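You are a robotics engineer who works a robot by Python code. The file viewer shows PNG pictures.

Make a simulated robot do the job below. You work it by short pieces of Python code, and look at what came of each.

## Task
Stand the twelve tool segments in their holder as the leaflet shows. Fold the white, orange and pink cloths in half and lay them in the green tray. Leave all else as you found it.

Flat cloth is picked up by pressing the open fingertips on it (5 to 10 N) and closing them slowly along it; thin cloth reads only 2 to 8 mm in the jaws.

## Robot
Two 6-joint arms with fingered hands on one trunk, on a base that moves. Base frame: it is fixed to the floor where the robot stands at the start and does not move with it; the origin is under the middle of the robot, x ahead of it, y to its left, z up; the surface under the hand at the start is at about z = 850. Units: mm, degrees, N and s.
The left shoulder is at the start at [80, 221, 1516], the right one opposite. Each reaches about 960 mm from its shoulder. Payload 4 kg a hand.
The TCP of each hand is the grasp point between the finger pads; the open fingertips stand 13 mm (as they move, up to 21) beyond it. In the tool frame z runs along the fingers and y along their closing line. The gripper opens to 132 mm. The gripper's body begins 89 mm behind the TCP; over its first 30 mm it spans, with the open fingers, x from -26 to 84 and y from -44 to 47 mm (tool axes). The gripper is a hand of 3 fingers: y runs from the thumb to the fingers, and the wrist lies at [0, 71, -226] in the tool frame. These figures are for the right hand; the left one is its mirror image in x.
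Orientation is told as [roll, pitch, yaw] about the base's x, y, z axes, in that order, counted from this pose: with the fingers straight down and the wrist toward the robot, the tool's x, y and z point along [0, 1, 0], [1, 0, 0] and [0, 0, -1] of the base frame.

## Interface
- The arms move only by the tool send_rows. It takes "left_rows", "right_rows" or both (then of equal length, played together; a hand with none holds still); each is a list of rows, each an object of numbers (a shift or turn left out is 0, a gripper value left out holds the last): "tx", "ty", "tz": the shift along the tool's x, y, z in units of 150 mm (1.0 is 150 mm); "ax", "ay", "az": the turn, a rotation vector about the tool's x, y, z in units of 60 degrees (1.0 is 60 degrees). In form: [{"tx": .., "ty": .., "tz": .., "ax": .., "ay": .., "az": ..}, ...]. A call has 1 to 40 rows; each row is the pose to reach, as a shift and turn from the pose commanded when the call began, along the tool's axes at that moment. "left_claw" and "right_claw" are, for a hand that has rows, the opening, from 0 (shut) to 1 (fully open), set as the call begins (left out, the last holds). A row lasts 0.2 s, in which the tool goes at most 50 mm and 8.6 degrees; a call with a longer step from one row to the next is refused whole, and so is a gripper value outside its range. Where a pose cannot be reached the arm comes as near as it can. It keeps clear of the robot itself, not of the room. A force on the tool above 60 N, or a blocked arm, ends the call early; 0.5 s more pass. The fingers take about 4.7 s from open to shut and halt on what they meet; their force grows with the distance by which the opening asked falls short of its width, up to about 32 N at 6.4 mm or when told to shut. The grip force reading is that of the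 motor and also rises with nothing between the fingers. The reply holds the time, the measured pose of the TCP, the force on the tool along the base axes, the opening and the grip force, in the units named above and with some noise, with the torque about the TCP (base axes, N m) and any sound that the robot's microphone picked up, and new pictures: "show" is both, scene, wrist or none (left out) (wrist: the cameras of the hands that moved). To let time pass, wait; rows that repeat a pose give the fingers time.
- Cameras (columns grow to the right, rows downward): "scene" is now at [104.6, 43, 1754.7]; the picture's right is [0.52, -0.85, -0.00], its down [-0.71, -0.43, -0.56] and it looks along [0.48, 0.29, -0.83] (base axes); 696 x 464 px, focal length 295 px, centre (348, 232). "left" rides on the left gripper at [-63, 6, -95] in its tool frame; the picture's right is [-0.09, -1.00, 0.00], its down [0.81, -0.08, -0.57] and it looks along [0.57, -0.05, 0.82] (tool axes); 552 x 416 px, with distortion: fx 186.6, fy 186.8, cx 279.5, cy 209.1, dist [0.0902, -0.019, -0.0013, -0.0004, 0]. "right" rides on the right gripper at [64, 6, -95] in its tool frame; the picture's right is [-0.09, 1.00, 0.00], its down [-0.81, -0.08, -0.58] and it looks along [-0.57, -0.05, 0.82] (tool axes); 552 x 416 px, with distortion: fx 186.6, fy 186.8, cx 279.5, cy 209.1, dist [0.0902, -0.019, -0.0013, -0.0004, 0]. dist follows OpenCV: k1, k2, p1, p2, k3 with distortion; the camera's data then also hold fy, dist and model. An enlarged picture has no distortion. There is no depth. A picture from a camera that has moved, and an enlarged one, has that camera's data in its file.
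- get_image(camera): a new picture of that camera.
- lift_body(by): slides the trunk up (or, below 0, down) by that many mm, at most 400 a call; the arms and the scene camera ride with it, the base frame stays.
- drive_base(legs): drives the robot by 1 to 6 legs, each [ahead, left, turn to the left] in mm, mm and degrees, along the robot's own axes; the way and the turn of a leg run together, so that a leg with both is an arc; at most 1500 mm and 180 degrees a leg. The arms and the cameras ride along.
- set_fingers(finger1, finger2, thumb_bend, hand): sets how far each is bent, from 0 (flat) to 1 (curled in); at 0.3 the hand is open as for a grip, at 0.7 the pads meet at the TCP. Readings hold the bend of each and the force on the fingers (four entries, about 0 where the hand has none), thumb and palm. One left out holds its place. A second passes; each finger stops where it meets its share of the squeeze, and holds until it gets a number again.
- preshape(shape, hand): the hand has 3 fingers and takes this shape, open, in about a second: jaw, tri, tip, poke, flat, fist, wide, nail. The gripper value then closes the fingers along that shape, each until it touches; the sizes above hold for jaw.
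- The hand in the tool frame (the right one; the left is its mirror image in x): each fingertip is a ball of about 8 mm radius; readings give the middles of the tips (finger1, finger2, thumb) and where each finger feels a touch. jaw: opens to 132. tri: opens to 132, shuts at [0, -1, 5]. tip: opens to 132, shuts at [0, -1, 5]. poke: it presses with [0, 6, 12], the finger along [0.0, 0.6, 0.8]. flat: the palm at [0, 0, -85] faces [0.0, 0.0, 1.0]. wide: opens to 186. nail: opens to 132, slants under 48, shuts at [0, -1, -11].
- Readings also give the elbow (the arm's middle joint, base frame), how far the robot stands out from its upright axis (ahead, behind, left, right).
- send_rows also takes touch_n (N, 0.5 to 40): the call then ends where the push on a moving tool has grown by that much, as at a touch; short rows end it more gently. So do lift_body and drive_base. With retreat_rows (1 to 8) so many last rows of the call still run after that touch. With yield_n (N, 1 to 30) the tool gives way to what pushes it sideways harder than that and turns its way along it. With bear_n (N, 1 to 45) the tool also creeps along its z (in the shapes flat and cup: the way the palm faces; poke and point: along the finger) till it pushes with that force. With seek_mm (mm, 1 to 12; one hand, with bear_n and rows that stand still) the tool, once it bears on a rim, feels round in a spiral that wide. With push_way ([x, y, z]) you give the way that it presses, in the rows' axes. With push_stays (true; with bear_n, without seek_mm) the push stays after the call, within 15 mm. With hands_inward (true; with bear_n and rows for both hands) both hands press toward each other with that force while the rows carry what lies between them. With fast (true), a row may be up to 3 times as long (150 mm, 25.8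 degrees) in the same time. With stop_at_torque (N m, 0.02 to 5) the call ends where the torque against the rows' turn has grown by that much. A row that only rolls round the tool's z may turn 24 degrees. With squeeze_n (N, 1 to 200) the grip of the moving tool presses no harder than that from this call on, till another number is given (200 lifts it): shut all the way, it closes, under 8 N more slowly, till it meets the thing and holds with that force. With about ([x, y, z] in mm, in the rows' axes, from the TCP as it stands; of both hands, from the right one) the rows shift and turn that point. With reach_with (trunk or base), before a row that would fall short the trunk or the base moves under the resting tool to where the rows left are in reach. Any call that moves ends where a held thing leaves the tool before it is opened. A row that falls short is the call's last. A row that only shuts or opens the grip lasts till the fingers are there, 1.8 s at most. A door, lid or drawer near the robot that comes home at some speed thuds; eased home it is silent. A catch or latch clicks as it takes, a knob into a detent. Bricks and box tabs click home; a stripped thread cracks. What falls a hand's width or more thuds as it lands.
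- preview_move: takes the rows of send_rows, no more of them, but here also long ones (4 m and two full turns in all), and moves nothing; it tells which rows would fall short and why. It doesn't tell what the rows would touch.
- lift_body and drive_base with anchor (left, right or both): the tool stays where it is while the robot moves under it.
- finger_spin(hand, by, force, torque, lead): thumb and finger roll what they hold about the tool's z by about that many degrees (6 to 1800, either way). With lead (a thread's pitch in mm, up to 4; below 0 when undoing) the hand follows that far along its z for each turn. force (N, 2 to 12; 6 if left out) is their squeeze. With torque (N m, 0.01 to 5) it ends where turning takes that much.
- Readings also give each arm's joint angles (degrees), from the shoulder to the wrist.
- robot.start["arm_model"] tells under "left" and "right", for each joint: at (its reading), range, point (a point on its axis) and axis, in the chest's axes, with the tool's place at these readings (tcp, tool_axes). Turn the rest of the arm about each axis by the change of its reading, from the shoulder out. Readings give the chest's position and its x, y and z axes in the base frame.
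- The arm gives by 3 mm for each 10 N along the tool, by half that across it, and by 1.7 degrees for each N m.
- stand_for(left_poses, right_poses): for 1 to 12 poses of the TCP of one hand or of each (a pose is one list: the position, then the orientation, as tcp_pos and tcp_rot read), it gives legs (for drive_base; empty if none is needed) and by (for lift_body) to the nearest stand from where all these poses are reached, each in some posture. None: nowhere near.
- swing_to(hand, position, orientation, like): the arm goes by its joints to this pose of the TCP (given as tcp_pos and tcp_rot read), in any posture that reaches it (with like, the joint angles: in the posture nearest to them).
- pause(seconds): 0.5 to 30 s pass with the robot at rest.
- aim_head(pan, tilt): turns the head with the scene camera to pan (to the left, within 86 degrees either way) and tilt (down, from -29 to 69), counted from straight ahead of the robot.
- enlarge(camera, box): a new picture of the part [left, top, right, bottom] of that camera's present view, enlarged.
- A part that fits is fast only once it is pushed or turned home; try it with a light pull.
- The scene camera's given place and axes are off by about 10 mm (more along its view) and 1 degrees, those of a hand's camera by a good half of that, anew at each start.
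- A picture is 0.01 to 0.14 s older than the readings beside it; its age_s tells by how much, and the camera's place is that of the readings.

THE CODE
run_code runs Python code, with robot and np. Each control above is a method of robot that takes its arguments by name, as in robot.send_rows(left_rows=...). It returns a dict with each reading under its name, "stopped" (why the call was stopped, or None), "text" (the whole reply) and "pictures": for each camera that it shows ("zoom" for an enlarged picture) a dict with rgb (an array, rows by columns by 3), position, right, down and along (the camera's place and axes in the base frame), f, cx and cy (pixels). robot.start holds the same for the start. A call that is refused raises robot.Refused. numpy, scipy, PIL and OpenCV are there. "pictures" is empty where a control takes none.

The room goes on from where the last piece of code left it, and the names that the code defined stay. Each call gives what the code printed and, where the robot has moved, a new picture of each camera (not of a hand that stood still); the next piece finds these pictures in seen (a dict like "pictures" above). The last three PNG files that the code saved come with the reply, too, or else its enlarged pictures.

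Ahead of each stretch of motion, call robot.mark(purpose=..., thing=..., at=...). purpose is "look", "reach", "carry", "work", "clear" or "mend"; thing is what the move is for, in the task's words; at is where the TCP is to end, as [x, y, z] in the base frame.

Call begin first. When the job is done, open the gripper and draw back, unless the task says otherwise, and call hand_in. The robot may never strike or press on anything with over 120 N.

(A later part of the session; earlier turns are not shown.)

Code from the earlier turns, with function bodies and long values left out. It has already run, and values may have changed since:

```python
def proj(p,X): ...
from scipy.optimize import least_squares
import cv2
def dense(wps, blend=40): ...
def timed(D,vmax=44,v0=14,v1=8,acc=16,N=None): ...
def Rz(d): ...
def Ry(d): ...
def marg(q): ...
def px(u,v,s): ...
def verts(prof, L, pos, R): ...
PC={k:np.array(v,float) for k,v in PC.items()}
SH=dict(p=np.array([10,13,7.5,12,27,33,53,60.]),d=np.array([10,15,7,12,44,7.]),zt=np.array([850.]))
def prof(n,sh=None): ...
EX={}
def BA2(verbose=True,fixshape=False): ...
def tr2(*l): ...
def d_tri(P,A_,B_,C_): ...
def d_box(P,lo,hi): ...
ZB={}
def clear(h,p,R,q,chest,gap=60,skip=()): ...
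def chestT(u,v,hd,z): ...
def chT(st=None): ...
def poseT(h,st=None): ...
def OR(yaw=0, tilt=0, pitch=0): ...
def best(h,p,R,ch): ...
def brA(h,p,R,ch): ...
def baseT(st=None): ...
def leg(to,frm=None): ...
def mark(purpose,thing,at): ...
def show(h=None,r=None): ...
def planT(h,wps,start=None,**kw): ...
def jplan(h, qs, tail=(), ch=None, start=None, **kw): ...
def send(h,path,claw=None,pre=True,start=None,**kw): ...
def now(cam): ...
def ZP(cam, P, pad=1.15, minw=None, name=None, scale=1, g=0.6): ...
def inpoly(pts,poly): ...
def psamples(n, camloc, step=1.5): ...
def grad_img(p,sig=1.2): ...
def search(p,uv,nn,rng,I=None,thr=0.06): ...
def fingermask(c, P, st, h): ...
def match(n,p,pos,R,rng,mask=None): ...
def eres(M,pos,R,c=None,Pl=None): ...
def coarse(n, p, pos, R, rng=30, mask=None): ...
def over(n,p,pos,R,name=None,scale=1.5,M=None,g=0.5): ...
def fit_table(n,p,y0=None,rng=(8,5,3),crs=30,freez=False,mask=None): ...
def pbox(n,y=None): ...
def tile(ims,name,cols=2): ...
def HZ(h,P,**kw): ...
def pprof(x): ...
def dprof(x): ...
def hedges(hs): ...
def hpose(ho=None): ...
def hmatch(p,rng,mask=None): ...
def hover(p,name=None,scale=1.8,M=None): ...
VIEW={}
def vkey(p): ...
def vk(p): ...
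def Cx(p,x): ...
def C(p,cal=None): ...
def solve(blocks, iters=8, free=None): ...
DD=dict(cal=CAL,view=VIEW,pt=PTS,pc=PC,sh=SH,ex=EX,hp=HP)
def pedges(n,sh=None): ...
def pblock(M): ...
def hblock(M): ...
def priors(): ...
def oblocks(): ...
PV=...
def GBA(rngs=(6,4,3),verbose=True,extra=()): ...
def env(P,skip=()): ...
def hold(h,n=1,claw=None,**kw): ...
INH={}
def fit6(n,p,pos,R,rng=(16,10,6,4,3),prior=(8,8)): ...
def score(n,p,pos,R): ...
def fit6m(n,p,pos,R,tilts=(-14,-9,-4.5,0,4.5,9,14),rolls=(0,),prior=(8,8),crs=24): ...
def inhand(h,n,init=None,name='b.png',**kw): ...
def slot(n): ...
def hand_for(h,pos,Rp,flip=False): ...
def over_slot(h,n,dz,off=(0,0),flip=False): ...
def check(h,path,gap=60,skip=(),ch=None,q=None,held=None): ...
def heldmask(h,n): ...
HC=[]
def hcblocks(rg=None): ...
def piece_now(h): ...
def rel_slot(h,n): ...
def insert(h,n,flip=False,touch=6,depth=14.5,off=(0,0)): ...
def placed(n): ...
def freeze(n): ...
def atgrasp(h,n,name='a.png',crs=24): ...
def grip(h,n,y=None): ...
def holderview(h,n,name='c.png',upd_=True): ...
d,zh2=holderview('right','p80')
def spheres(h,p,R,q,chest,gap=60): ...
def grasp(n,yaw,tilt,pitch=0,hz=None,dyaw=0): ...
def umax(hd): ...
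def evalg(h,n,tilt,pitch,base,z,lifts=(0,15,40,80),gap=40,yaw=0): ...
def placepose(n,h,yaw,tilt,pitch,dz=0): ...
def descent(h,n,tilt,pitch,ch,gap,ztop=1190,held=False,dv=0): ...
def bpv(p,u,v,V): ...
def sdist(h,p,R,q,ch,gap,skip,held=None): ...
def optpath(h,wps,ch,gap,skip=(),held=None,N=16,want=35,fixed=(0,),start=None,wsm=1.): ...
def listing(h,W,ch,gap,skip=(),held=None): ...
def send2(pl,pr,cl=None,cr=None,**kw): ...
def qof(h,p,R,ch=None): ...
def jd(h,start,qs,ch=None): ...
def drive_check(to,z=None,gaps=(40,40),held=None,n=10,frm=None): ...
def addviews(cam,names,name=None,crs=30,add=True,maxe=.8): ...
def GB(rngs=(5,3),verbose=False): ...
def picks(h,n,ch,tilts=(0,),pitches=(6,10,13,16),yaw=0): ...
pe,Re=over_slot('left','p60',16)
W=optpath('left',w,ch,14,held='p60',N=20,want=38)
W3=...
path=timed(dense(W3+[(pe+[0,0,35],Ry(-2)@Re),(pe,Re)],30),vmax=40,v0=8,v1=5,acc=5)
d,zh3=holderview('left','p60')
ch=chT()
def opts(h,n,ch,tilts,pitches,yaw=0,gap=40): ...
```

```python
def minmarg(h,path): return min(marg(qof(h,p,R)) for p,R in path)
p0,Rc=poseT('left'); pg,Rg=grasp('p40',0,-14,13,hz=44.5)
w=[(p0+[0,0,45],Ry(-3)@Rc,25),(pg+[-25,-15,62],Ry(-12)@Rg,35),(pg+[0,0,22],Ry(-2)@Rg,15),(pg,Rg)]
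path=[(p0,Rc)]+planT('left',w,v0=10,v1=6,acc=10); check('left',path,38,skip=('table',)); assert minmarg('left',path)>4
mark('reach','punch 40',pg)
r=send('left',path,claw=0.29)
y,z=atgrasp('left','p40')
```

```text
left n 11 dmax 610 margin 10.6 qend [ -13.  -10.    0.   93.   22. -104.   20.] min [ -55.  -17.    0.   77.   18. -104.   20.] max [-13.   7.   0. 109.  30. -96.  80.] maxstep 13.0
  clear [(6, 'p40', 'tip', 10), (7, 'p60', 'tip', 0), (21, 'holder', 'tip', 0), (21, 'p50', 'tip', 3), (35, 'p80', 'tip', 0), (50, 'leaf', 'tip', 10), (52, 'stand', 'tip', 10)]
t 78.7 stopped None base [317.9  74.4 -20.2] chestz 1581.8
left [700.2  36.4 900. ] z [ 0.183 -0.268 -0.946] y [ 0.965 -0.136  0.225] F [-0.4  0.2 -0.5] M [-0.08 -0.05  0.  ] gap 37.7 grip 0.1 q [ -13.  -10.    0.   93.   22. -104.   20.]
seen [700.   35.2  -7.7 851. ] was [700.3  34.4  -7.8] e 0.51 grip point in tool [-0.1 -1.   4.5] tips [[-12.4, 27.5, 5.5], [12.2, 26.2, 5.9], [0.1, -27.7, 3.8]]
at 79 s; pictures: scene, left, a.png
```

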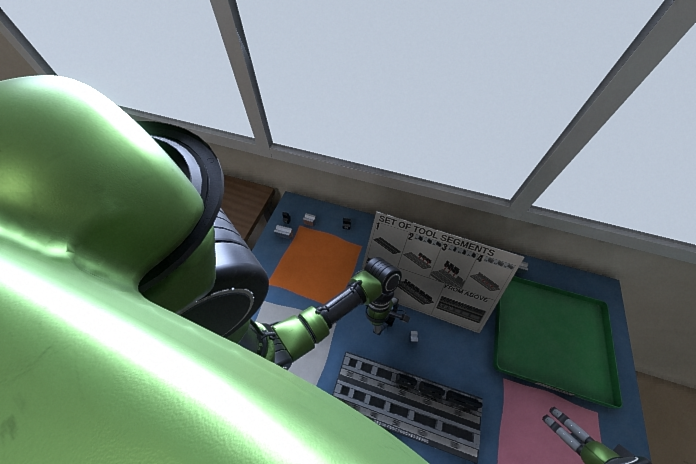

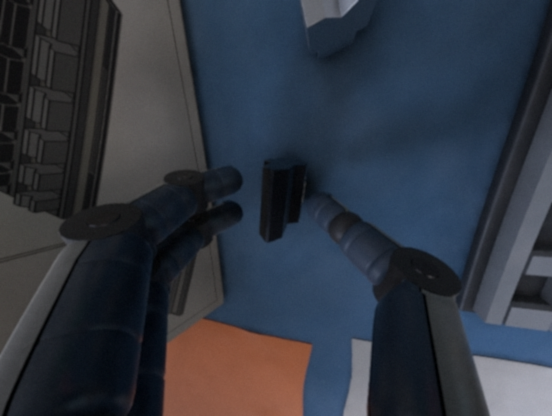

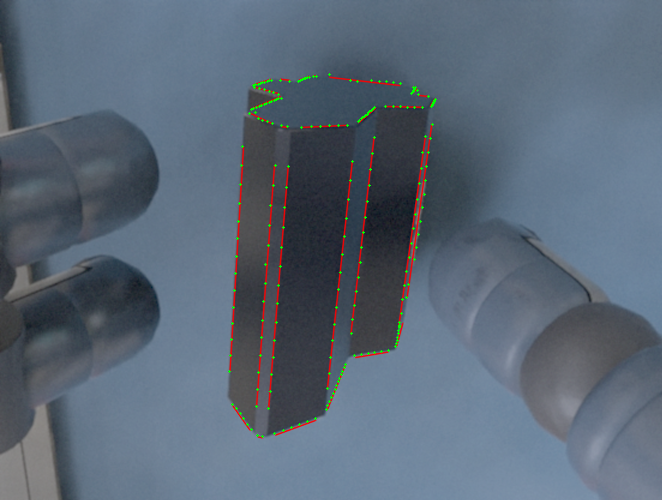

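```python
PV.append(('p40',z)); freeze('p40')
def allmask(h=None,n=None):
    Vs=[pbox(k) for k in ZB]
    if n: p,R=poseT(h); Vs.append(verts(prof(n),int(n[1:3]),p+R@INH[h][0],R@INH[h][1]).reshape(-1,3))
    def f(c,P):
        uv=proj(c,P); hid=np.zeros(len(P),bool)
        for V in Vs:
            V=V[(V[:,2]>EX['ho'][3]-2)&((V-c['position'])@c['along']>12)]
            if len(V)<3: continue
            hull=cv2.convexHull(proj(c,V).astype(np.float32)); hid|=np.array([cv2.pointPolygonTest(hull,(float(a),float(b)),True)>-5 for a,b in uv])
        return hid
    return f
def hmatch(p,rng,mask=None):
    c=C(p); E=hedges(EX['hs']); pos,R=hpose(); k=10
    I=np.repeat(np.arange(len(E)),k); Tt=np.tile((np.arange(k)+.5)/k*.84+.08,len(E))
    P=pos+(E[I,0]+(E[I,1]-E[I,0])*Tt[:,None])@R.T; dd=(E[I,1]-E[I,0])@R.T; dd/=np.linalg.norm(dd,axis=1)[:,None]
    fr=((P-c['position'])@c['along']>20)&(np.linalg.norm(P-c['position'],axis=1)<(260 if p['cam']!='scene' else 3000)); I,Tt,P,dd=I[fr],Tt[fr],P[fr],dd[fr]
    uv=proj(c,P); tg=proj(c,P+dd*.5)-uv; tg/=np.linalg.norm(tg,axis=1)[:,None]+1e-9; nn=np.stack([-tg[:,1],tg[:,0]],1)
    m,ok,b=search(p,uv,nn,rng,I,thr=.07)
    if 'st' in p: ok&=~fingermask(c,P,p['st'],p['cam'])
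    if mask: ok&=~mask(c,P)
    return dict(n='holder',p=p,I=I[ok],T=Tt[ok],m=m[ok],nn=nn[ok],w=np.clip(b[ok]/.3,.3,1))
def holderview(h,n,name='c.png'):
    s_,_=slot(n); L=int(n[1:3])/2; sg=1 if now(h)['position'][1]>s_[1] else -1
    z=HZ(h,s_+np.array([[-35,sg*(L+50),0],[35,sg*(L+50),0],[-100 if n[0]=='p' else 100,0,0],[30,-sg*60,0],[-30,-sg*60,0]]),pad=1.05); z['mask']=allmask(h,n)
    keep=EX['ho'].copy(); ho=keep.copy(); c=C(z)
    for rg in(7,5,3,2.5):
        EX['ho']=ho; M=hmatch(z,rg,z['mask']); E=hedges(EX['hs']); Pl=E[M['I'],0]+(E[M['I'],1]-E[M['I'],0])*M['T'][:,None]
        s=least_squares(lambda x:np.r_[eres(M,*hpose(x),c,Pl),(x-keep)/np.array([1,1,.1,.7])],ho,loss='cauchy',f_scale=rg/5); ho=s.x
    EX['ho']=ho; s2,_=slot(n); hover(z,name,1.7,M); EX['ho']=keep
    print('holder seen: slot shift',(s2-s_).round(2),'yaw',round(ho[2]-keep[2],2),'e',np.median(np.abs(s.fun)).round(2),len(M['I'])); return s2-s_,z
z=grip('left','p40',y)
p0,Rc=poseT('left'); pe,Re=over_slot('left','p40',16)
path=planT('left',[(p0+[0,0,20],Ry(-2)@Rc,12),(p0+[-45,-8,62],Ry(-8)@Rc,35),(pe+[0,6,50],Ry(-5)@Re,25),(pe,Re)],v0=8,v1=5,acc=7); check('left',path,14,held='p40'); assert minmarg('left',path)>4
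mark('carry','punch 40',over_slot('left','p40',-11)[0])
r=send('left',path)
z=inhand('left','p40',tilts=(-9,-6,-3,0,3)); rel_slot('left','p40'); d,zh4=holderview('left','p40')
```

```text
t 81.1 stopped None base [317.9  74.4 -20.2] chestz 1581.7
left [700.5  36.3 899.3] z [ 0.183 -0.268 -0.946] y [ 0.965 -0.136  0.225] F [-0.1 -0.  -0.5] M [-0.02 -0.02  0.  ] gap 10.5 grip 32.5 q [ -13.  -10.    0.   93.   22. -104.   20.]
  >> left_touch: [[-11.7, 7.1, 3.7], [10.5, 5.6, 4.7], [0.3, -8.0, 3.9]]
  tips [[-12.1, 13.0, 4.9], [12.4, 10.5, 5.8], [0.4, -12.7, 3.0]] ff [13.3, 15.1, 0.0, 0.0, 28.4, 0.0]
piece [700.5  35.6 850.8] rot(u,v,z) [ 0.16  0.21 -7.72] e 0.34 167 [137, 137, 126, 64, 49, 47, 42] | in tool [ 10.7 -10.9  46.1] [-115.6 -111.8    0.9]
left n 10 dmax 536 margin 10.4 qend [-44. -25.   0. 111.  29. -88.  57.] min [ -46.  -27.    0.   96.   21. -105.   21.] max [-14. -11.   0. 120.  29. -88.  60.] maxstep 10.0
  clear [(11, 'table*', 'held', 0), (16, 'holder*', 'held', 9), (18, 'p50*', 'held', 9), (23, 'p50', 'tip', 9), (43, 'table', 'tip', 0), (48, 'holder', 'tip', 9), (52, 'd20*', 'held', 2)]
t 84.4 stopped None base [317.9  74.4 -20.2] chestz 1581.8
left [543.3   3.3 934.2] z [ 0.226 -0.243 -0.943] y [0.973 0.012 0.23 ] F [-0.   0.6 -3.3] M [-0.11 -0.01 -0.01] gap 10.5 grip 32.3 q [-45. -24.   0. 110.  29. -88.  57.]
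  >> left_touch: [[-12.1, 7.0, 3.5], [11.2, 6.8, 4.1], [0.3, -7.7, 4.1]]
piece [543.6   2.6 885.6] rot(u,v,z) [-0.02 -0.32  0.94] e 0.31 170 [141, 141, 141, 130, 47] | in tool [ 10.9 -10.8  46.1] [-115.6 -111.9    1.3]
  vs slot [-0.6  -0.67 15.83] rot [-0.02 -0.32  0.17]
holder seen: slot shift [-0.28  0.8  -1.7 ] yaw -0.1 e 0.73 173
at 84 s; pictures: scene, left, a.png, b.png, c.png
```

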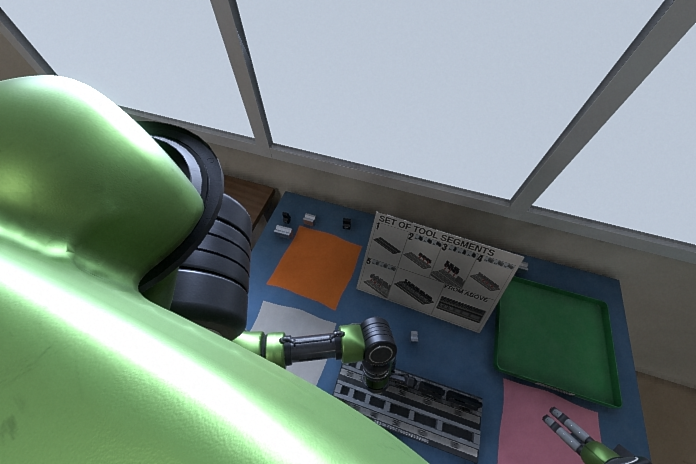

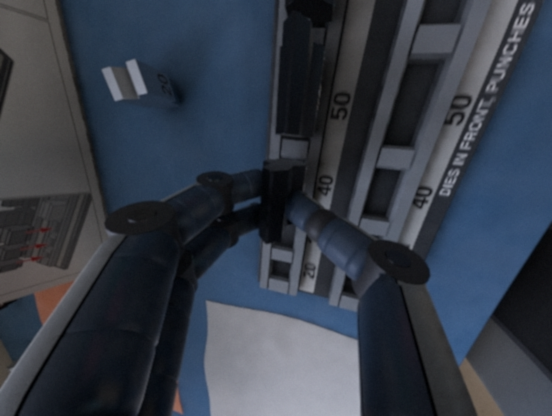

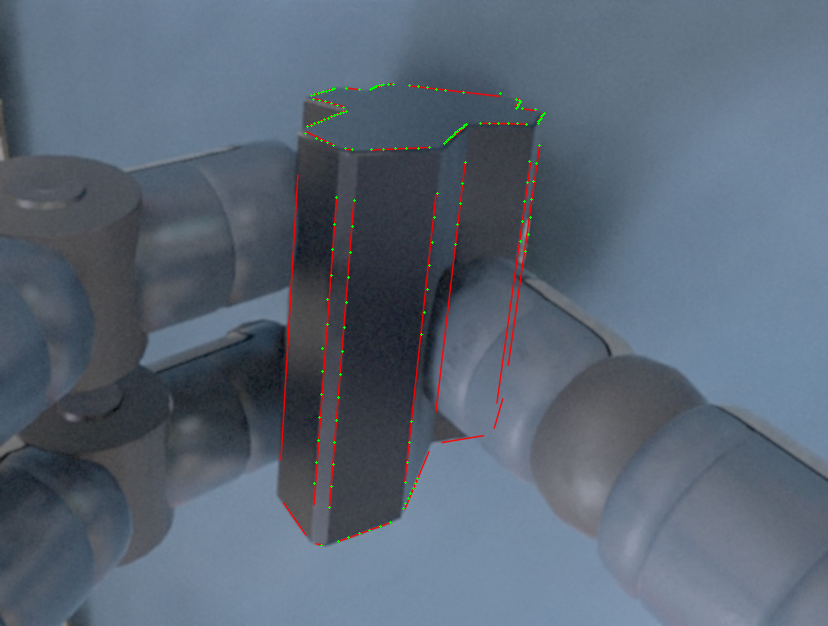

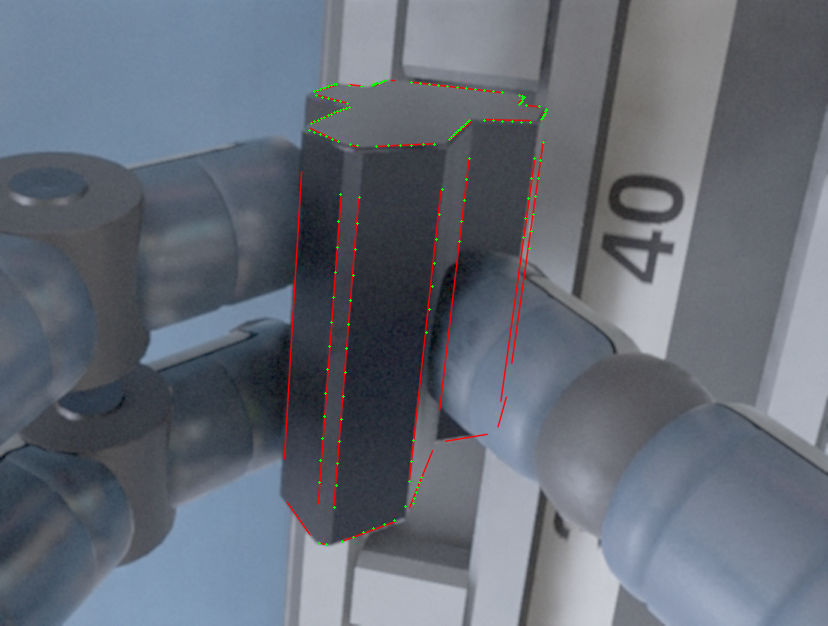

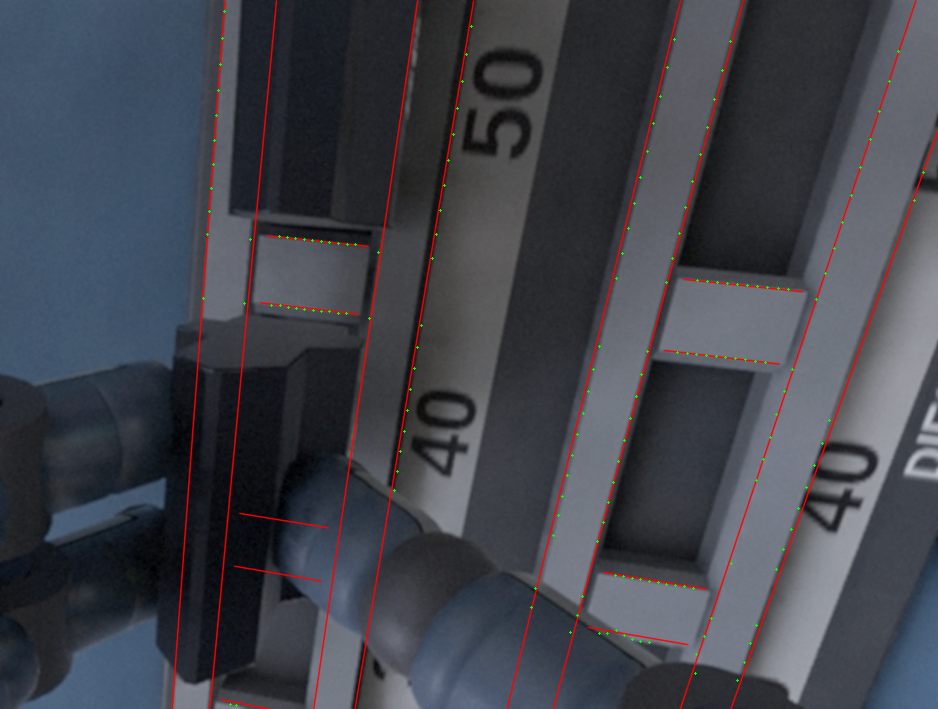

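```python
r=insert('left','p40',off=(-.3,.6),touch=6)
z=inhand('left','p40',tilts=(-3,0,3)); e=rel_slot('left','p40')
ch=chT(); placed('p40')
opts('left','p30',ch,(0,-8),(14,16))
for b,z_ in(((318,74,-20.2),1555),((318,74,-20.2),1540),((320,150,-20),1582),((320,150,-20),1565)):
    print(b,z_); ch2=chestT(*b,z_); opts('left','p20',ch2,(0,),(8,12),gap=30); opts('left','d60',ch2,(0,),(8,14),gap=46)
```

```text
left n 7 dmax 499 margin 27.5 qend [-44. -24.   0. 105.  30. -84.  54.] min [-44. -24.   0. 105.  30. -87.  54.] max [-44. -24.   0. 110.  30. -84.  56.] maxstep 1.0
  clear [(-10, 'holder*', 'held', 5), (4, 'table*', 'held', 6), (18, 'p50*', 'held', 0), (19, 'p50', 'tip', 3), (37, 'table', 'tip', 6), (86, 'p60*', 'held', 0), (87, 'p60', 'tip', 0)]
t 86.2 stopped None base [317.9  74.4 -20.2] chestz 1581.9
left [544.    4.8 906.8] z [ 0.218 -0.246 -0.945] y [0.975 0.012 0.222] F [0.5 0.7 2.3] M [-0.17  0.1  -0.05] gap 10.5 grip 32.2 q [-44. -24.   0. 105.  30. -84.  54.]
  >> left_touch: [[-11.9, 7.0, 4.0], [11.6, 4.7, 3.9], [1.1, -7.7, 4.4]]
  vs slot [ -0.23   0.61 -11.56] rot [-0.21  0.18  0.13]
piece [544.4   4.2 858.3] rot(u,v,z) [ 0.25 -0.5   1.38] e 0.36 180 [148, 148, 147] | in tool [ 11.2 -10.4  46. ] [-116.  -111.6    2.5]
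  vs slot [  0.22   0.9  -11.46] rot [ 0.25 -0.5   0.62]
p30 0 14 pick m [21, 12] d 709 [(41, 'frame', 'wrist'), (58, 'wall', 'finger')] place m [15, 10] 499 [(22, 'p40', 'tip')]
p30 0 16 pick m [21, 13] d 703 [(49, 'frame', 'wrist'), (60, 'wall', 'finger')] place m [16, 10] 497 [(22, 'p40', 'tip')]
p30 -8 14 pick m [21, 13] d 709 [(43, 'frame', 'wrist'), (59, 'wall', 'finger')] place m [20, 14] 489 [(21, 'p40', 'tip')]
p30 -8 16 pick m [21, 13] d 702 [(51, 'frame', 'wrist'), (62, 'wall', 'finger')] place m [21, 15] 487 [(21, 'p40', 'tip')]
(318, 74, -20.2) 1555
p20 0 8 pick m [19, 9] d 717 [(14, 'd60', 'finger'), (49, 'd40', 'tip')] place m [8, 2] 462 [(58, 'p40', 'tip')]
p20 0 12 pick m [17, 9] d 703 [(12, 'd60', 'finger'), (49, 'd40', 'tip')] place m [10, 4] 458 [(58, 'p40', 'tip')]
d60 0 8 pick m [8, 2] d 675 [(11, 'p20', 'finger'), (46, 'd40', 'finger')] place m [24, 18] 581 [(19, 'p60', 'finger')]
d60 0 14 pick m [11, 5] d 656 [(13, 'p20', 'tip'), (47, 'd40', 'finger')] place m [25, 19] 578 [(22, 'p60', 'finger')]
(318, 74, -20.2) 1540
p20 0 8 pick m [13, 5] d 708 [(14, 'd60', 'finger'), (49, 'd40', 'tip')] place m [6, 0] 448 [(58, 'p40', 'tip')]
p20 0 12 pick m [13, 6] d 695 [(12, 'd60', 'finger'), (49, 'd40', 'tip')] place m [8, 2] 445 [(58, 'p40', 'tip')]
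d60 0 8 pick m [5, -1] d 665 [(11, 'p20', 'finger'), (46, 'd40', 'finger')] place m [22, 16] 570 [(19, 'p60', 'finger')]
d60 0 14 pick m [8, 2] d 646 [(13, 'p20', 'tip'), (47, 'd40', 'finger')] place m [22, 17] 567 [(22, 'p60', 'finger')]
(320, 150, -20) 1582
p20 0 8 pick m [16, 8] d 709 [(14, 'd60', 'finger'), (49, 'd40', 'tip')] place m [14, 9] 515 [(58, 'p40', 'tip')]
p20 0 12 pick m [16, 9] d 696 [(12, 'd60', 'finger'), (49, 'd40', 'tip')] place m [16, 10] 512 [(58, 'p40', 'tip')]
d60 0 8 pick m [9, 3] d 669 [(11, 'p20', 'finger'), (46, 'd40', 'finger')] place m [31, 25] 653 [(19, 'p60', 'finger')]
d60 0 14 pick m [12, 6] d 650 [(13, 'p20', 'tip'), (47, 'd40', 'finger')] place m [32, 26] 650 [(22, 'p60', 'finger')]
(320, 150, -20) 1565
p20 0 8 pick m [11, 4] d 698 [(14, 'd60', 'finger'), (49, 'd40', 'tip')] place m [12, 7] 501 [(58, 'p40', 'tip')]
p20 0 12 pick m [12, 5] d 685 [(12, 'd60', 'finger'), (49, 'd40', 'tip')] place m [14, 8] 497 [(58, 'p40', 'tip')]
d60 0 8 pick m [5, -1] d 657 [(11, 'p20', 'finger'), (46, 'd40', 'finger')] place m [29, 23] 641 [(19, 'p60', 'finger')]
d60 0 14 pick m [9, 3] d 638 [(13, 'p20', 'tip'), (47, 'd40', 'finger')] place m [30, 23] 638 [(22, 'p60', 'finger')]
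at 86 s; pictures: scene, left, b.png
```

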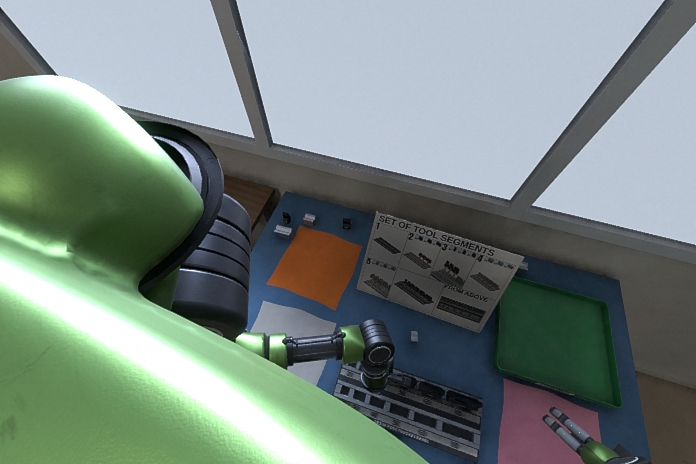

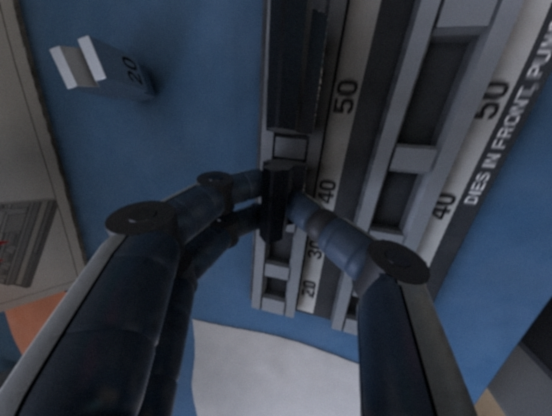

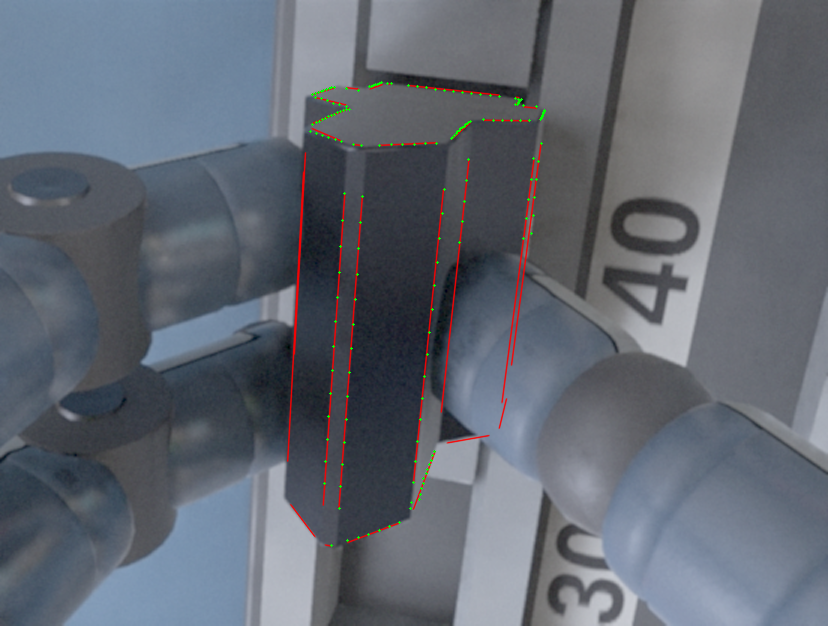

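```python
p0,Rc=poseT('left'); pg,Rg=grasp('p30',0,-4,15,hz=45); ch=chT()
a=(p0+[0,0,45],Ry(-2)@Rc); b=(pg+[-6,0,30],Ry(-3)@Rg)
W=optpath('left',[a,(np.array([640,130,985.]),OR(0,-10,27)),(np.array([800,300,985.]),OR(0,-5,30)),(np.array([950,295,960.]),OR(6,-4,24)),b],ch,38,skip=('table','p30','p40'),N=16,want=50)
path=[(p0,Rc)]+timed(dense([(p0,Rc)]+W+[(pg,Rg)],25),v0=10,v1=5,acc=7); check('left',path,38,skip=('table',)); assert minmarg('left',path)>4
print([p.round().astype(int).tolist() for p,R in path])
```

```text
left n 20 dmax 705 margin 10.7 qend [ 24.  33.   0.  37.   5. -95.   2.] min [ -45.  -30.    0.   37.    5. -104.   -9.] max [ 30.  33.   0. 116.  30. -84.  57.] maxstep 12.0
  clear [(5, 'p40', 'tip', 0), (6, 'p30', 'tip', 19), (18, 'holder', 'tip', 0), (25, 'p50', 'tip', 0), (42, 'leaf', 'cam', 14), (47, 'frame', 'wrist', 19), (60, 'wall', 'finger', 19)]
[[544, 5, 907], [544, 5, 920], [545, 5, 939], [558, 20, 951], [581, 43, 950], [607, 71, 948], [637, 101, 946], [667, 131, 944], [698, 159, 942], [731, 186, 940], [765, 211, 937], [801, 233, 934], [839, 251, 932], [879, 265, 930], [918, 273, 929], [952, 276, 929], [980, 276, 930], [998, 276, 922], [1002, 276, 908], [1004, 276, 900]]
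at 86 s; pictures: none, as the robot has not moved
```

```python
b=(pg+[-3,0,42],Ry(-7)@Rg)
W=optpath('left',[a,(np.array([640,130,985.]),OR(0,-10,27)),(np.array([800,300,985.]),OR(0,-5,30)),(np.array([950,295,970.]),OR(6,-4,26)),b],ch,38,skip=('table',),N=16,want=46)
path=[(p0,Rc)]+timed(dense([(p0,Rc)]+W+[(pg+[0,0,15],Ry(-1)@Rg),(pg,Rg)],25),v0=10,v1=5,acc=6); check('left',path,38,skip=('table',)); assert minmarg('left',path)>4
cl=[clear('left',p,R,qof('left',p,R),ch,38,('table',))[0] for p,R in path]
print([(p.round().astype(int).tolist(),c_[0]) for (p,R),c_ in zip(path,cl)]); assert min(c_[0] for c_ in cl[3:-4])>18
mark('reach','punch 30',pg)
r=send('left',path,claw=0.29)
y,z=atgrasp('left','p30')
```

```text
left n 21 dmax 705 margin 10.7 qend [ 24.  33.   0.  37.   5. -95.   2.] min [ -45.  -31.    0.   37.    5. -104.   -5.] max [ 28.  33.   0. 126.  30. -84.  57.] maxstep 12.0
  clear [(5, 'p40', 'tip', 0), (6, 'p30', 'tip', 20), (18, 'holder', 'tip', 0), (25, 'p50', 'tip', 0), (38, 'leaf', 'cam', 15), (47, 'frame', 'wrist', 20), (60, 'wall', 'finger', 20)]
[([544, 5, 907], 5), ([544, 5, 920], 10), ([545, 6, 938], 11), ([554, 15, 958], 19), ([573, 33, 973], 33), ([597, 56, 987], 57), ([627, 83, 998], 92), ([660, 111, 1005], 128), ([694, 138, 1007], 118), ([729, 164, 1006], 89), ([764, 188, 1002], 62), ([800, 211, 996], 45), ([837, 233, 989], 54), ([876, 251, 980], 63), ([914, 265, 970], 42), ([949, 273, 960], 38), ([979, 275, 950], 35), ([999, 276, 938], 17), ([1003, 276, 922], 11), ([1004, 276, 908], 11), ([1004, 276, 900], 6)]
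t 92.8 stopped None base [317.9  74.4 -20.2] chestz 1581.8
left [1004.7  276.1  899.7] z [ 0.271 -0.027 -0.962] y [0.953 0.148 0.264] F [-0.2  0.8  0. ] M [-0.17 -0.04 -0.01] gap 38.8 grip 0.0 q [ 24.  33.   0.  38.   5. -95.   2.]
seen [1003.3  276.5    9.2  851.1] was [1004.9  275.8    9. ] e 0.39 grip point in tool [ 0.9 -2.4  3.6] tips [[-11.4, 27.3, 4.3], [11.5, 27.3, 5.4], [-0.1, -27.7, 3.7]]
at 93 s; pictures: scene, left, a.png
```

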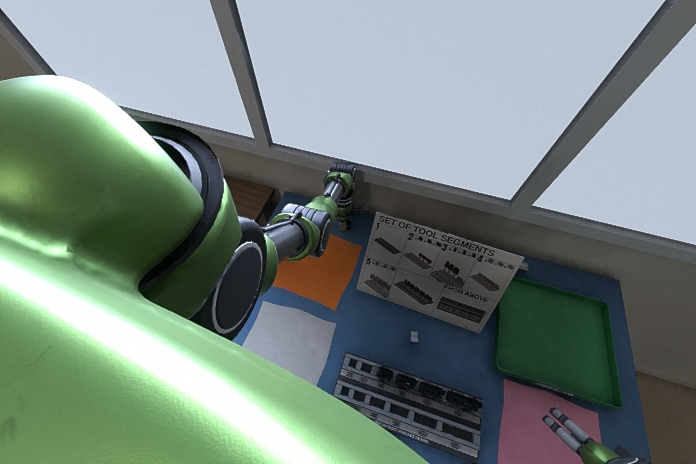

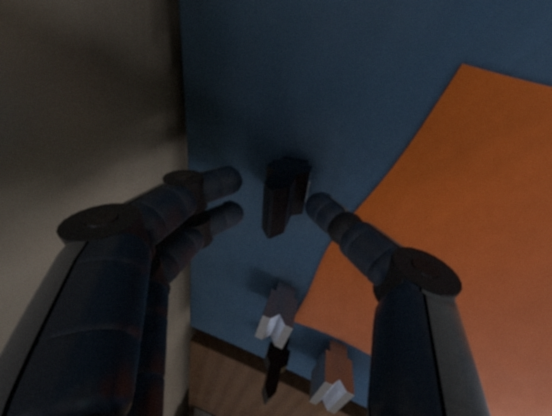

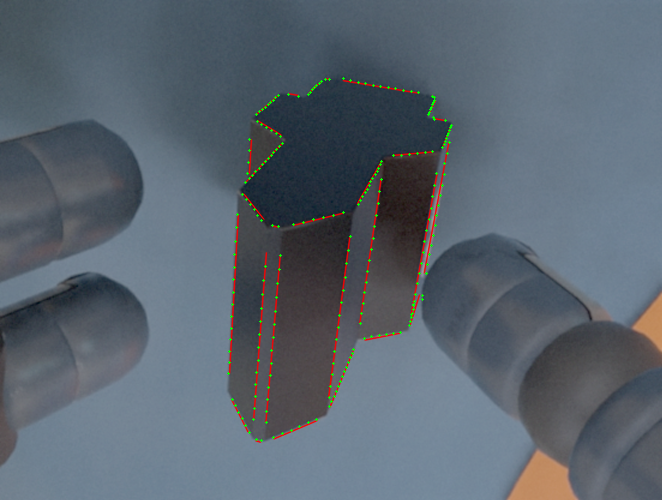

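```python
PV.append(('p30',z)); addviews('left',['d40','d60','p20']); GB((10,5,3)); freeze('p30')
def grip(h,n,y=None,center=True,hz=None,cy=-.7):
    y=PC[n] if y is None else y; p,R=poseT(h)
    e=R.T@(np.array([y[0],y[1],SH['zt'][0]+(hz or (45 if n[0]=='p' else 31))])-p)-[0,cy,4.4]; print('offset',e.round(1))
    assert np.abs(e).max()<6
    if center and np.abs(e).max()>1.1:
        r=send(h,[(p+R@e,R)]*2,claw=0)
        if r[h+'_grip_force']<25: r=hold(h,1,claw=0)
    else: r=hold(h,1,claw=0)
    assert r[h+'_grip_force']>20 and r[h+'_finger_gap']>(6 if n[0]=='p' else 22)
    z=inhand(h,n,(np.array([y[0],y[1],SH['zt'][0]]),Rz(y[2])),name='a.png'); PC.pop(n); return z
y,z=atgrasp('left','p30',name=None)
z=grip('left','p30',y)
p0,Rc=poseT('left'); pe,Re=over_slot('left','p30',16); ch=chT()
a=(p0+[-3,0,25],Ry(-3)@Rc); b=(pe+[0,6,45],Ry(-4)@Re)
W=optpath('left',[a,(np.array([900,300,975.]),OR(0,-4,26)),(np.array([700,230,990.]),OR(0,-6,28)),b],ch,14,skip=('table',),held='p30',N=14,want=46)
path=timed(dense([(p0,Rc)]+W+[(pe,Re)],25),v0=8,v1=5,acc=7); check('left',path,14,held='p30'); assert minmarg('left',path)>4
print([(p.round().astype(int).tolist(),int(sdist('left',p,R,qof('left',p,R),ch,14,(),'p30').min())) for p,R in path])
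```

```text
left d40 [973.6 418.4   0.3 851.1] model [975.  418.1   0.1] 0.51 210
left d60 [889.3 489.3   3.1 851. ] model [890.5 489.1   2.8] 0.26 219
left p20 [952.5 508.4   0.8 850.6] model [954.  506.8   0.5] 0.36 235
scene [  3.12   4.18 -12.32  -0.31   0.36  -0.77]
left [ 2.24  0.29  5.96  0.38  0.19 -0.35]
right [ 3.56 -0.23  1.59  0.02 -0.06 -0.07]
zt [850.89] ho [506.15 -61.5    0.79 869.52] {'p30': [1004.1, 275.6, 9.1], 'd60': [889.7, 488.7, 2.9], 'd40': [974.2, 417.8, 0.2], 'd20': [671.7, -56.1, 16.0], 'p20': [953.2, 506.5, 0.8], 'd80': [1031.6, -344.5, 0.7], 'd30': [1030.5, -143.3, -0.1], 'd50': [1040.7, 74.4, -4.1]}
seen [1004.1  275.6    9.2  850.9] was [1004.1  275.6    9.1] e 0.39 grip point in tool [-0.1 -1.8  4. ] tips [[-11.4, 27.3, 4.3], [11.5, 27.3, 5.4], [-0.1, -27.7, 3.7]]
offset [-0.2 -1.  -0.9]
t 95.7 stopped None base [317.9  74.4 -20.2] chestz 1581.8
left [1004.3  275.6  900.9] z [ 0.271 -0.027 -0.962] y [0.953 0.148 0.264] F [-0.4  0.6  0. ] M [-0.12 -0.06 -0.01] gap 12.2 grip 32.0 q [ 24.  32.   0.  39.   5. -95.   2.]
  >> left_touch: [[-12.6, 4.8, 4.2], [10.5, 5.5, 3.7], [0.0, -8.7, 3.7]]
  tips [[-12.0, 9.5, 5.5], [11.3, 10.1, 5.2], [0.4, -15.3, 1.6]] ff [14.4, 14.6, 0.1, 0.1, 29.1, 0.0]
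piece [1004.3  275.6  853.3] rot(u,v,z) [ 0.11 -1.5   8.77] e 0.26 147 [122, 122, 84, 66, 44, 27, 25] | in tool [  3.2 -12.5  45.8] [-118.7 -117.8  -10.3]
left n 18 dmax 689 margin 10.6 qend [-44. -27.   0. 113.  25. -95.  63.] min [ -46.  -32.    0.   47.    5. -104.   -6.] max [ 28.  29.   0. 122.  25. -95.  66.] maxstep 13.0
  clear [(13, 'table*', 'held', 0), (16, 'holder*', 'held', 17), (18, 'p40', 'tip', 17), (18, 'p40*', 'held', 17), (38, 'leaf', 'cam', 4), (41, 'leaf*', 'held', 7), (44, 'table', 'tip', 0)]
[([1003, 276, 912], 17), ([991, 276, 925], 29), ([967, 276, 927], 30), ([935, 275, 928], 31), ([898, 270, 931], 33), ([856, 259, 934], 36), ([816, 244, 938], 40), ([777, 225, 943], 45), ([740, 204, 948], 49), ([704, 181, 953], 56), ([669, 156, 958], 61), ([634, 131, 964], 67), ([601, 106, 969], 59), ([573, 85, 973], 52), ([551, 67, 974], 32), ([544, 59, 957], 24), ([544, 57, 942], 22), ([544, 56, 933], 17)]
at 96 s; pictures: scene, left, a.png
```

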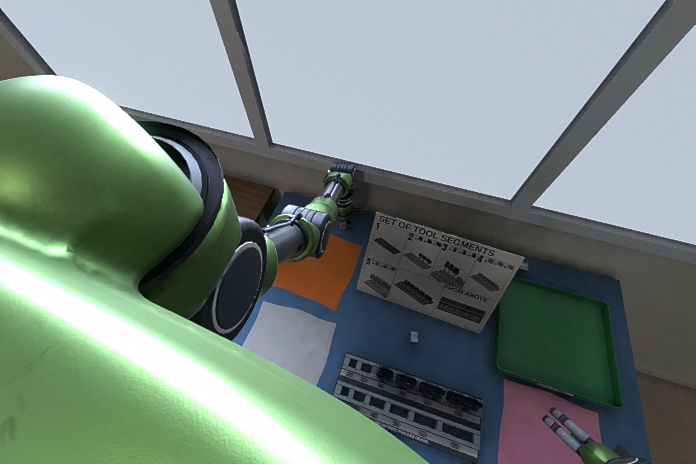

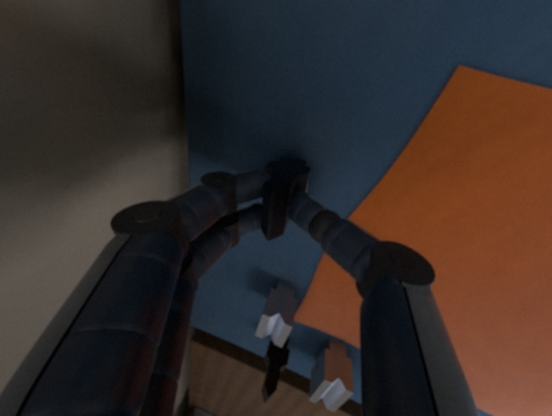

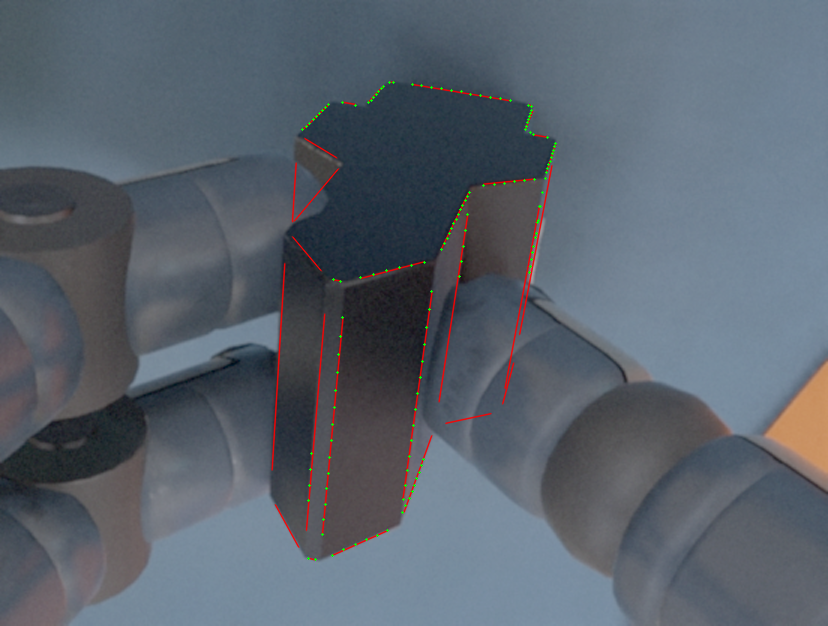

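```python
mark('carry','punch 30',over_slot('left','p30',-11)[0])
r=send('left',path)
z=inhand('left','p30',tilts=(-9,-6,-3,0,3)); rel_slot('left','p30'); d,zh5=holderview('left','p30')
```

```text
t 99.9 stopped None base [317.9  74.4 -20.2] chestz 1581.8
left [544.5  54.6 934.7] z [ 0.237 -0.063 -0.969] y [0.971 0.015 0.237] F [-0.3  0.8 -2.4] M [-0.16 -0.04 -0.01] gap 12.2 grip 31.9 q [-44. -26.   0. 113.  25. -95.  63.]
  >> left_touch: [[-12.1, 4.3, 3.9], [11.3, 4.7, 3.7], [0.4, -9.5, 3.9]]
piece [543.5  55.  886.4] rot(u,v,z) [-0.42 -0.38  1.05] e 0.34 148 [119, 119, 117, 51, 44] | in tool [  3.5 -12.4  46.6] [-119.4 -118.   -10.3]
  vs slot [ 0.31 -1.08 16.88] rot [-0.43 -0.37  0.26]
holder seen: slot shift [-0.53  2.39 -2.78] yaw 0.07 e 0.27 148
at 100 s; pictures: scene, left, b.png, c.png
```

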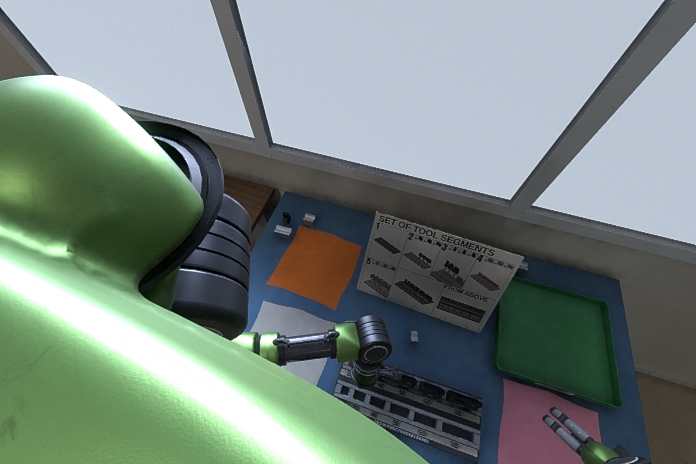

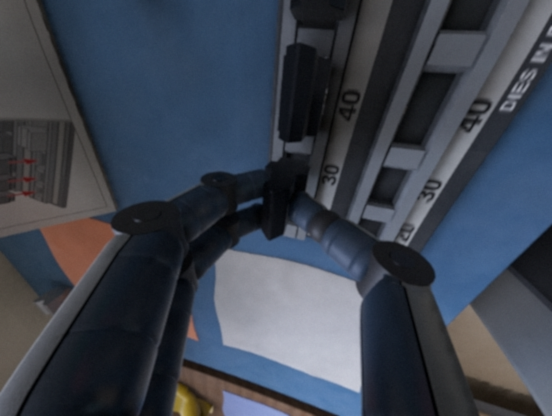

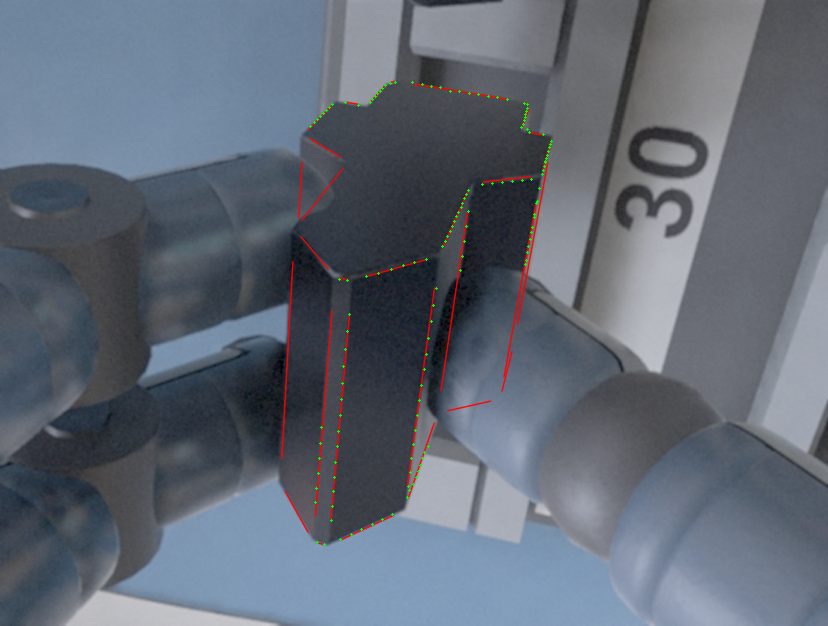

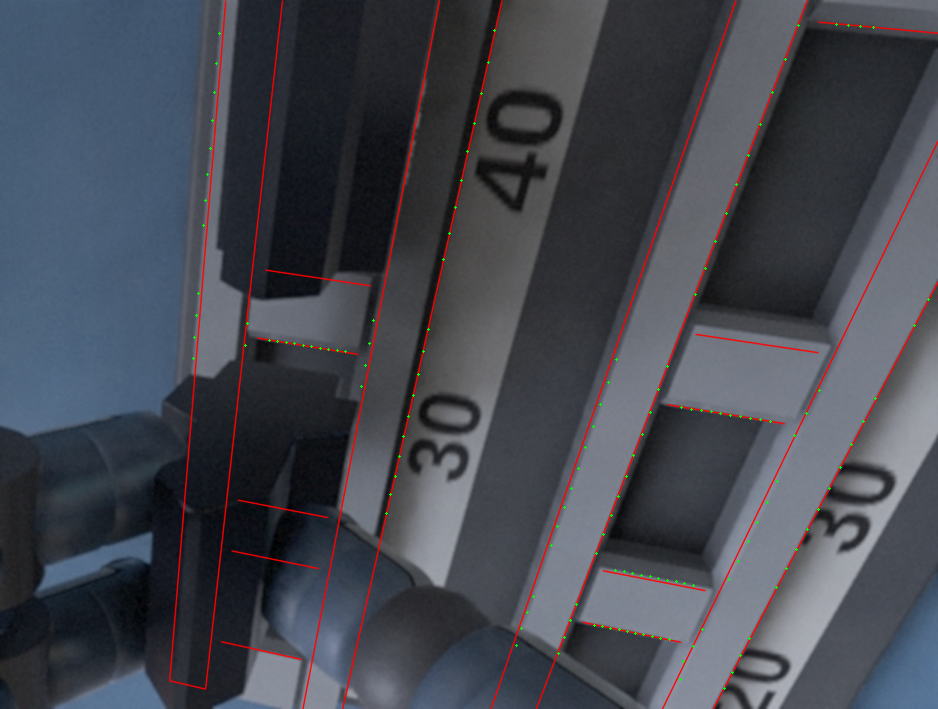

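```python
for p,l in [(zh5,[(-1,40,1,1,694,323),(-1,40,1,-1,829,345),(-1,30,-1,1,665,397),(-1,30,-1,-1,795,412),(-1,30,1,1,601,568),(-1,30,1,-1,712,588),(-1,20,-1,1,579,620),(-1,20,-1,-1,685,640),(1,30,-1,1,250,330),(1,30,-1,-1,362,346)]),
            (zh4,[(-1,50,1,1,677,279),(-1,50,1,-1,806,291),(-1,40,-1,1,660,350),(-1,40,-1,-1,788,364),(-1,40,1,1,599,572),(-1,40,1,-1,709,589),(1,50,1,1,260,236),(1,50,1,-1,370,245),(1,40,-1,1,255,304),(1,40,-1,-1,362,315)]),
            (zh3,[(-1,80,1,1,680,294),(-1,80,1,-1,778,309),(-1,60,-1,1,648,361),(-1,60,-1,-1,745,373),(-1,60,1,1,552,567),(-1,60,1,-1,622,579),(-1,50,-1,1,536,600),(-1,50,-1,-1,608,613)]),
            (zh2,[(1,80,-1,1,384,219),(1,80,-1,-1,467,211),(-1,80,-1,1,678,189),(-1,80,-1,-1,762,180),(-1,80,1,1,624,439),(-1,80,1,-1,683,435)])]:
    for row,L,e,sd_,u,v in l: HC.append((p,row,L,e,sd_,*px(u,v,1.7)))
GB((5,3)); print(EX['hs'].round(2),EX['dl'],[VIEW[vk(p)].round(2) for p in(zh2,zh3,zh4,zh5)])
for b_ in hcblocks(): print(b_[0][1],np.round(b_[1](*[DD[k[0]][k[1]] for k in b_[0]])*.7,1).reshape(-1,2).std(0).round(2))
tile([hover(p,scale=1.5) for p in(zh3,zh4,zh5,zh2)],'c.png')
z=inhand('left','p30',tilts=(-3,0,3),name=None); rel_slot('left','p30')
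```

```text
scene [  3.03   4.36 -11.87  -0.31   0.36  -0.76]
left [ 2.41  0.18  6.    0.4   0.2  -0.33]
right [ 3.69 -0.6   1.86  0.01 -0.06 -0.09]
zt [850.59] ho [506.19 -61.39   0.79 869.04] {'d60': [889.6, 488.6, 2.9], 'd40': [974.1, 417.7, 0.1], 'd20': [671.6, -56.0, 16.0], 'p20': [953.1, 506.4, 0.7], 'd80': [1031.3, -344.4, 0.7], 'd30': [1030.3, -143.3, -0.1], 'd50': [1040.6, 74.4, -4.1]}
[  38.61   12.5    22.      2.59  188.   -218.     10.  ] [10.93703364] [array([ 0.06, -0.27,  0.13, -0.  ,  0.02, -0.03]), array([0.33, 0.09, 0.1 , 0.  , 0.03, 0.02]), array([-0.15, -0.02, -0.23,  0.01, -0.01,  0.04]), array([-0.3 ,  0.02, -0.54,  0.02,  0.02, -0.02])]
('view', ('right', 10)) [1.21 0.37]
('view', ('scene', 4)) [0.48 0.45]
('view', ('left', 29)) [0.83 1.28]
('view', ('left', 25)) [1.06 0.49]
('view', ('scene', 4)) [0.5  0.47]
('view', ('left', 22)) [1.11 1.76]
('view', ('right', 13)) [1.01 0.44]
piece [543.5  54.6 886.8] rot(u,v,z) [-0.35 -0.42  1.03] e 0.32 148 [117, 117, 117] | in tool [  3.  -12.3  46.2] [-119.3 -118.1  -10.2]
  vs slot [ 0.32 -1.58 17.8 ] rot [-0.35 -0.41  0.24]
at 100 s; pictures: c.png
```

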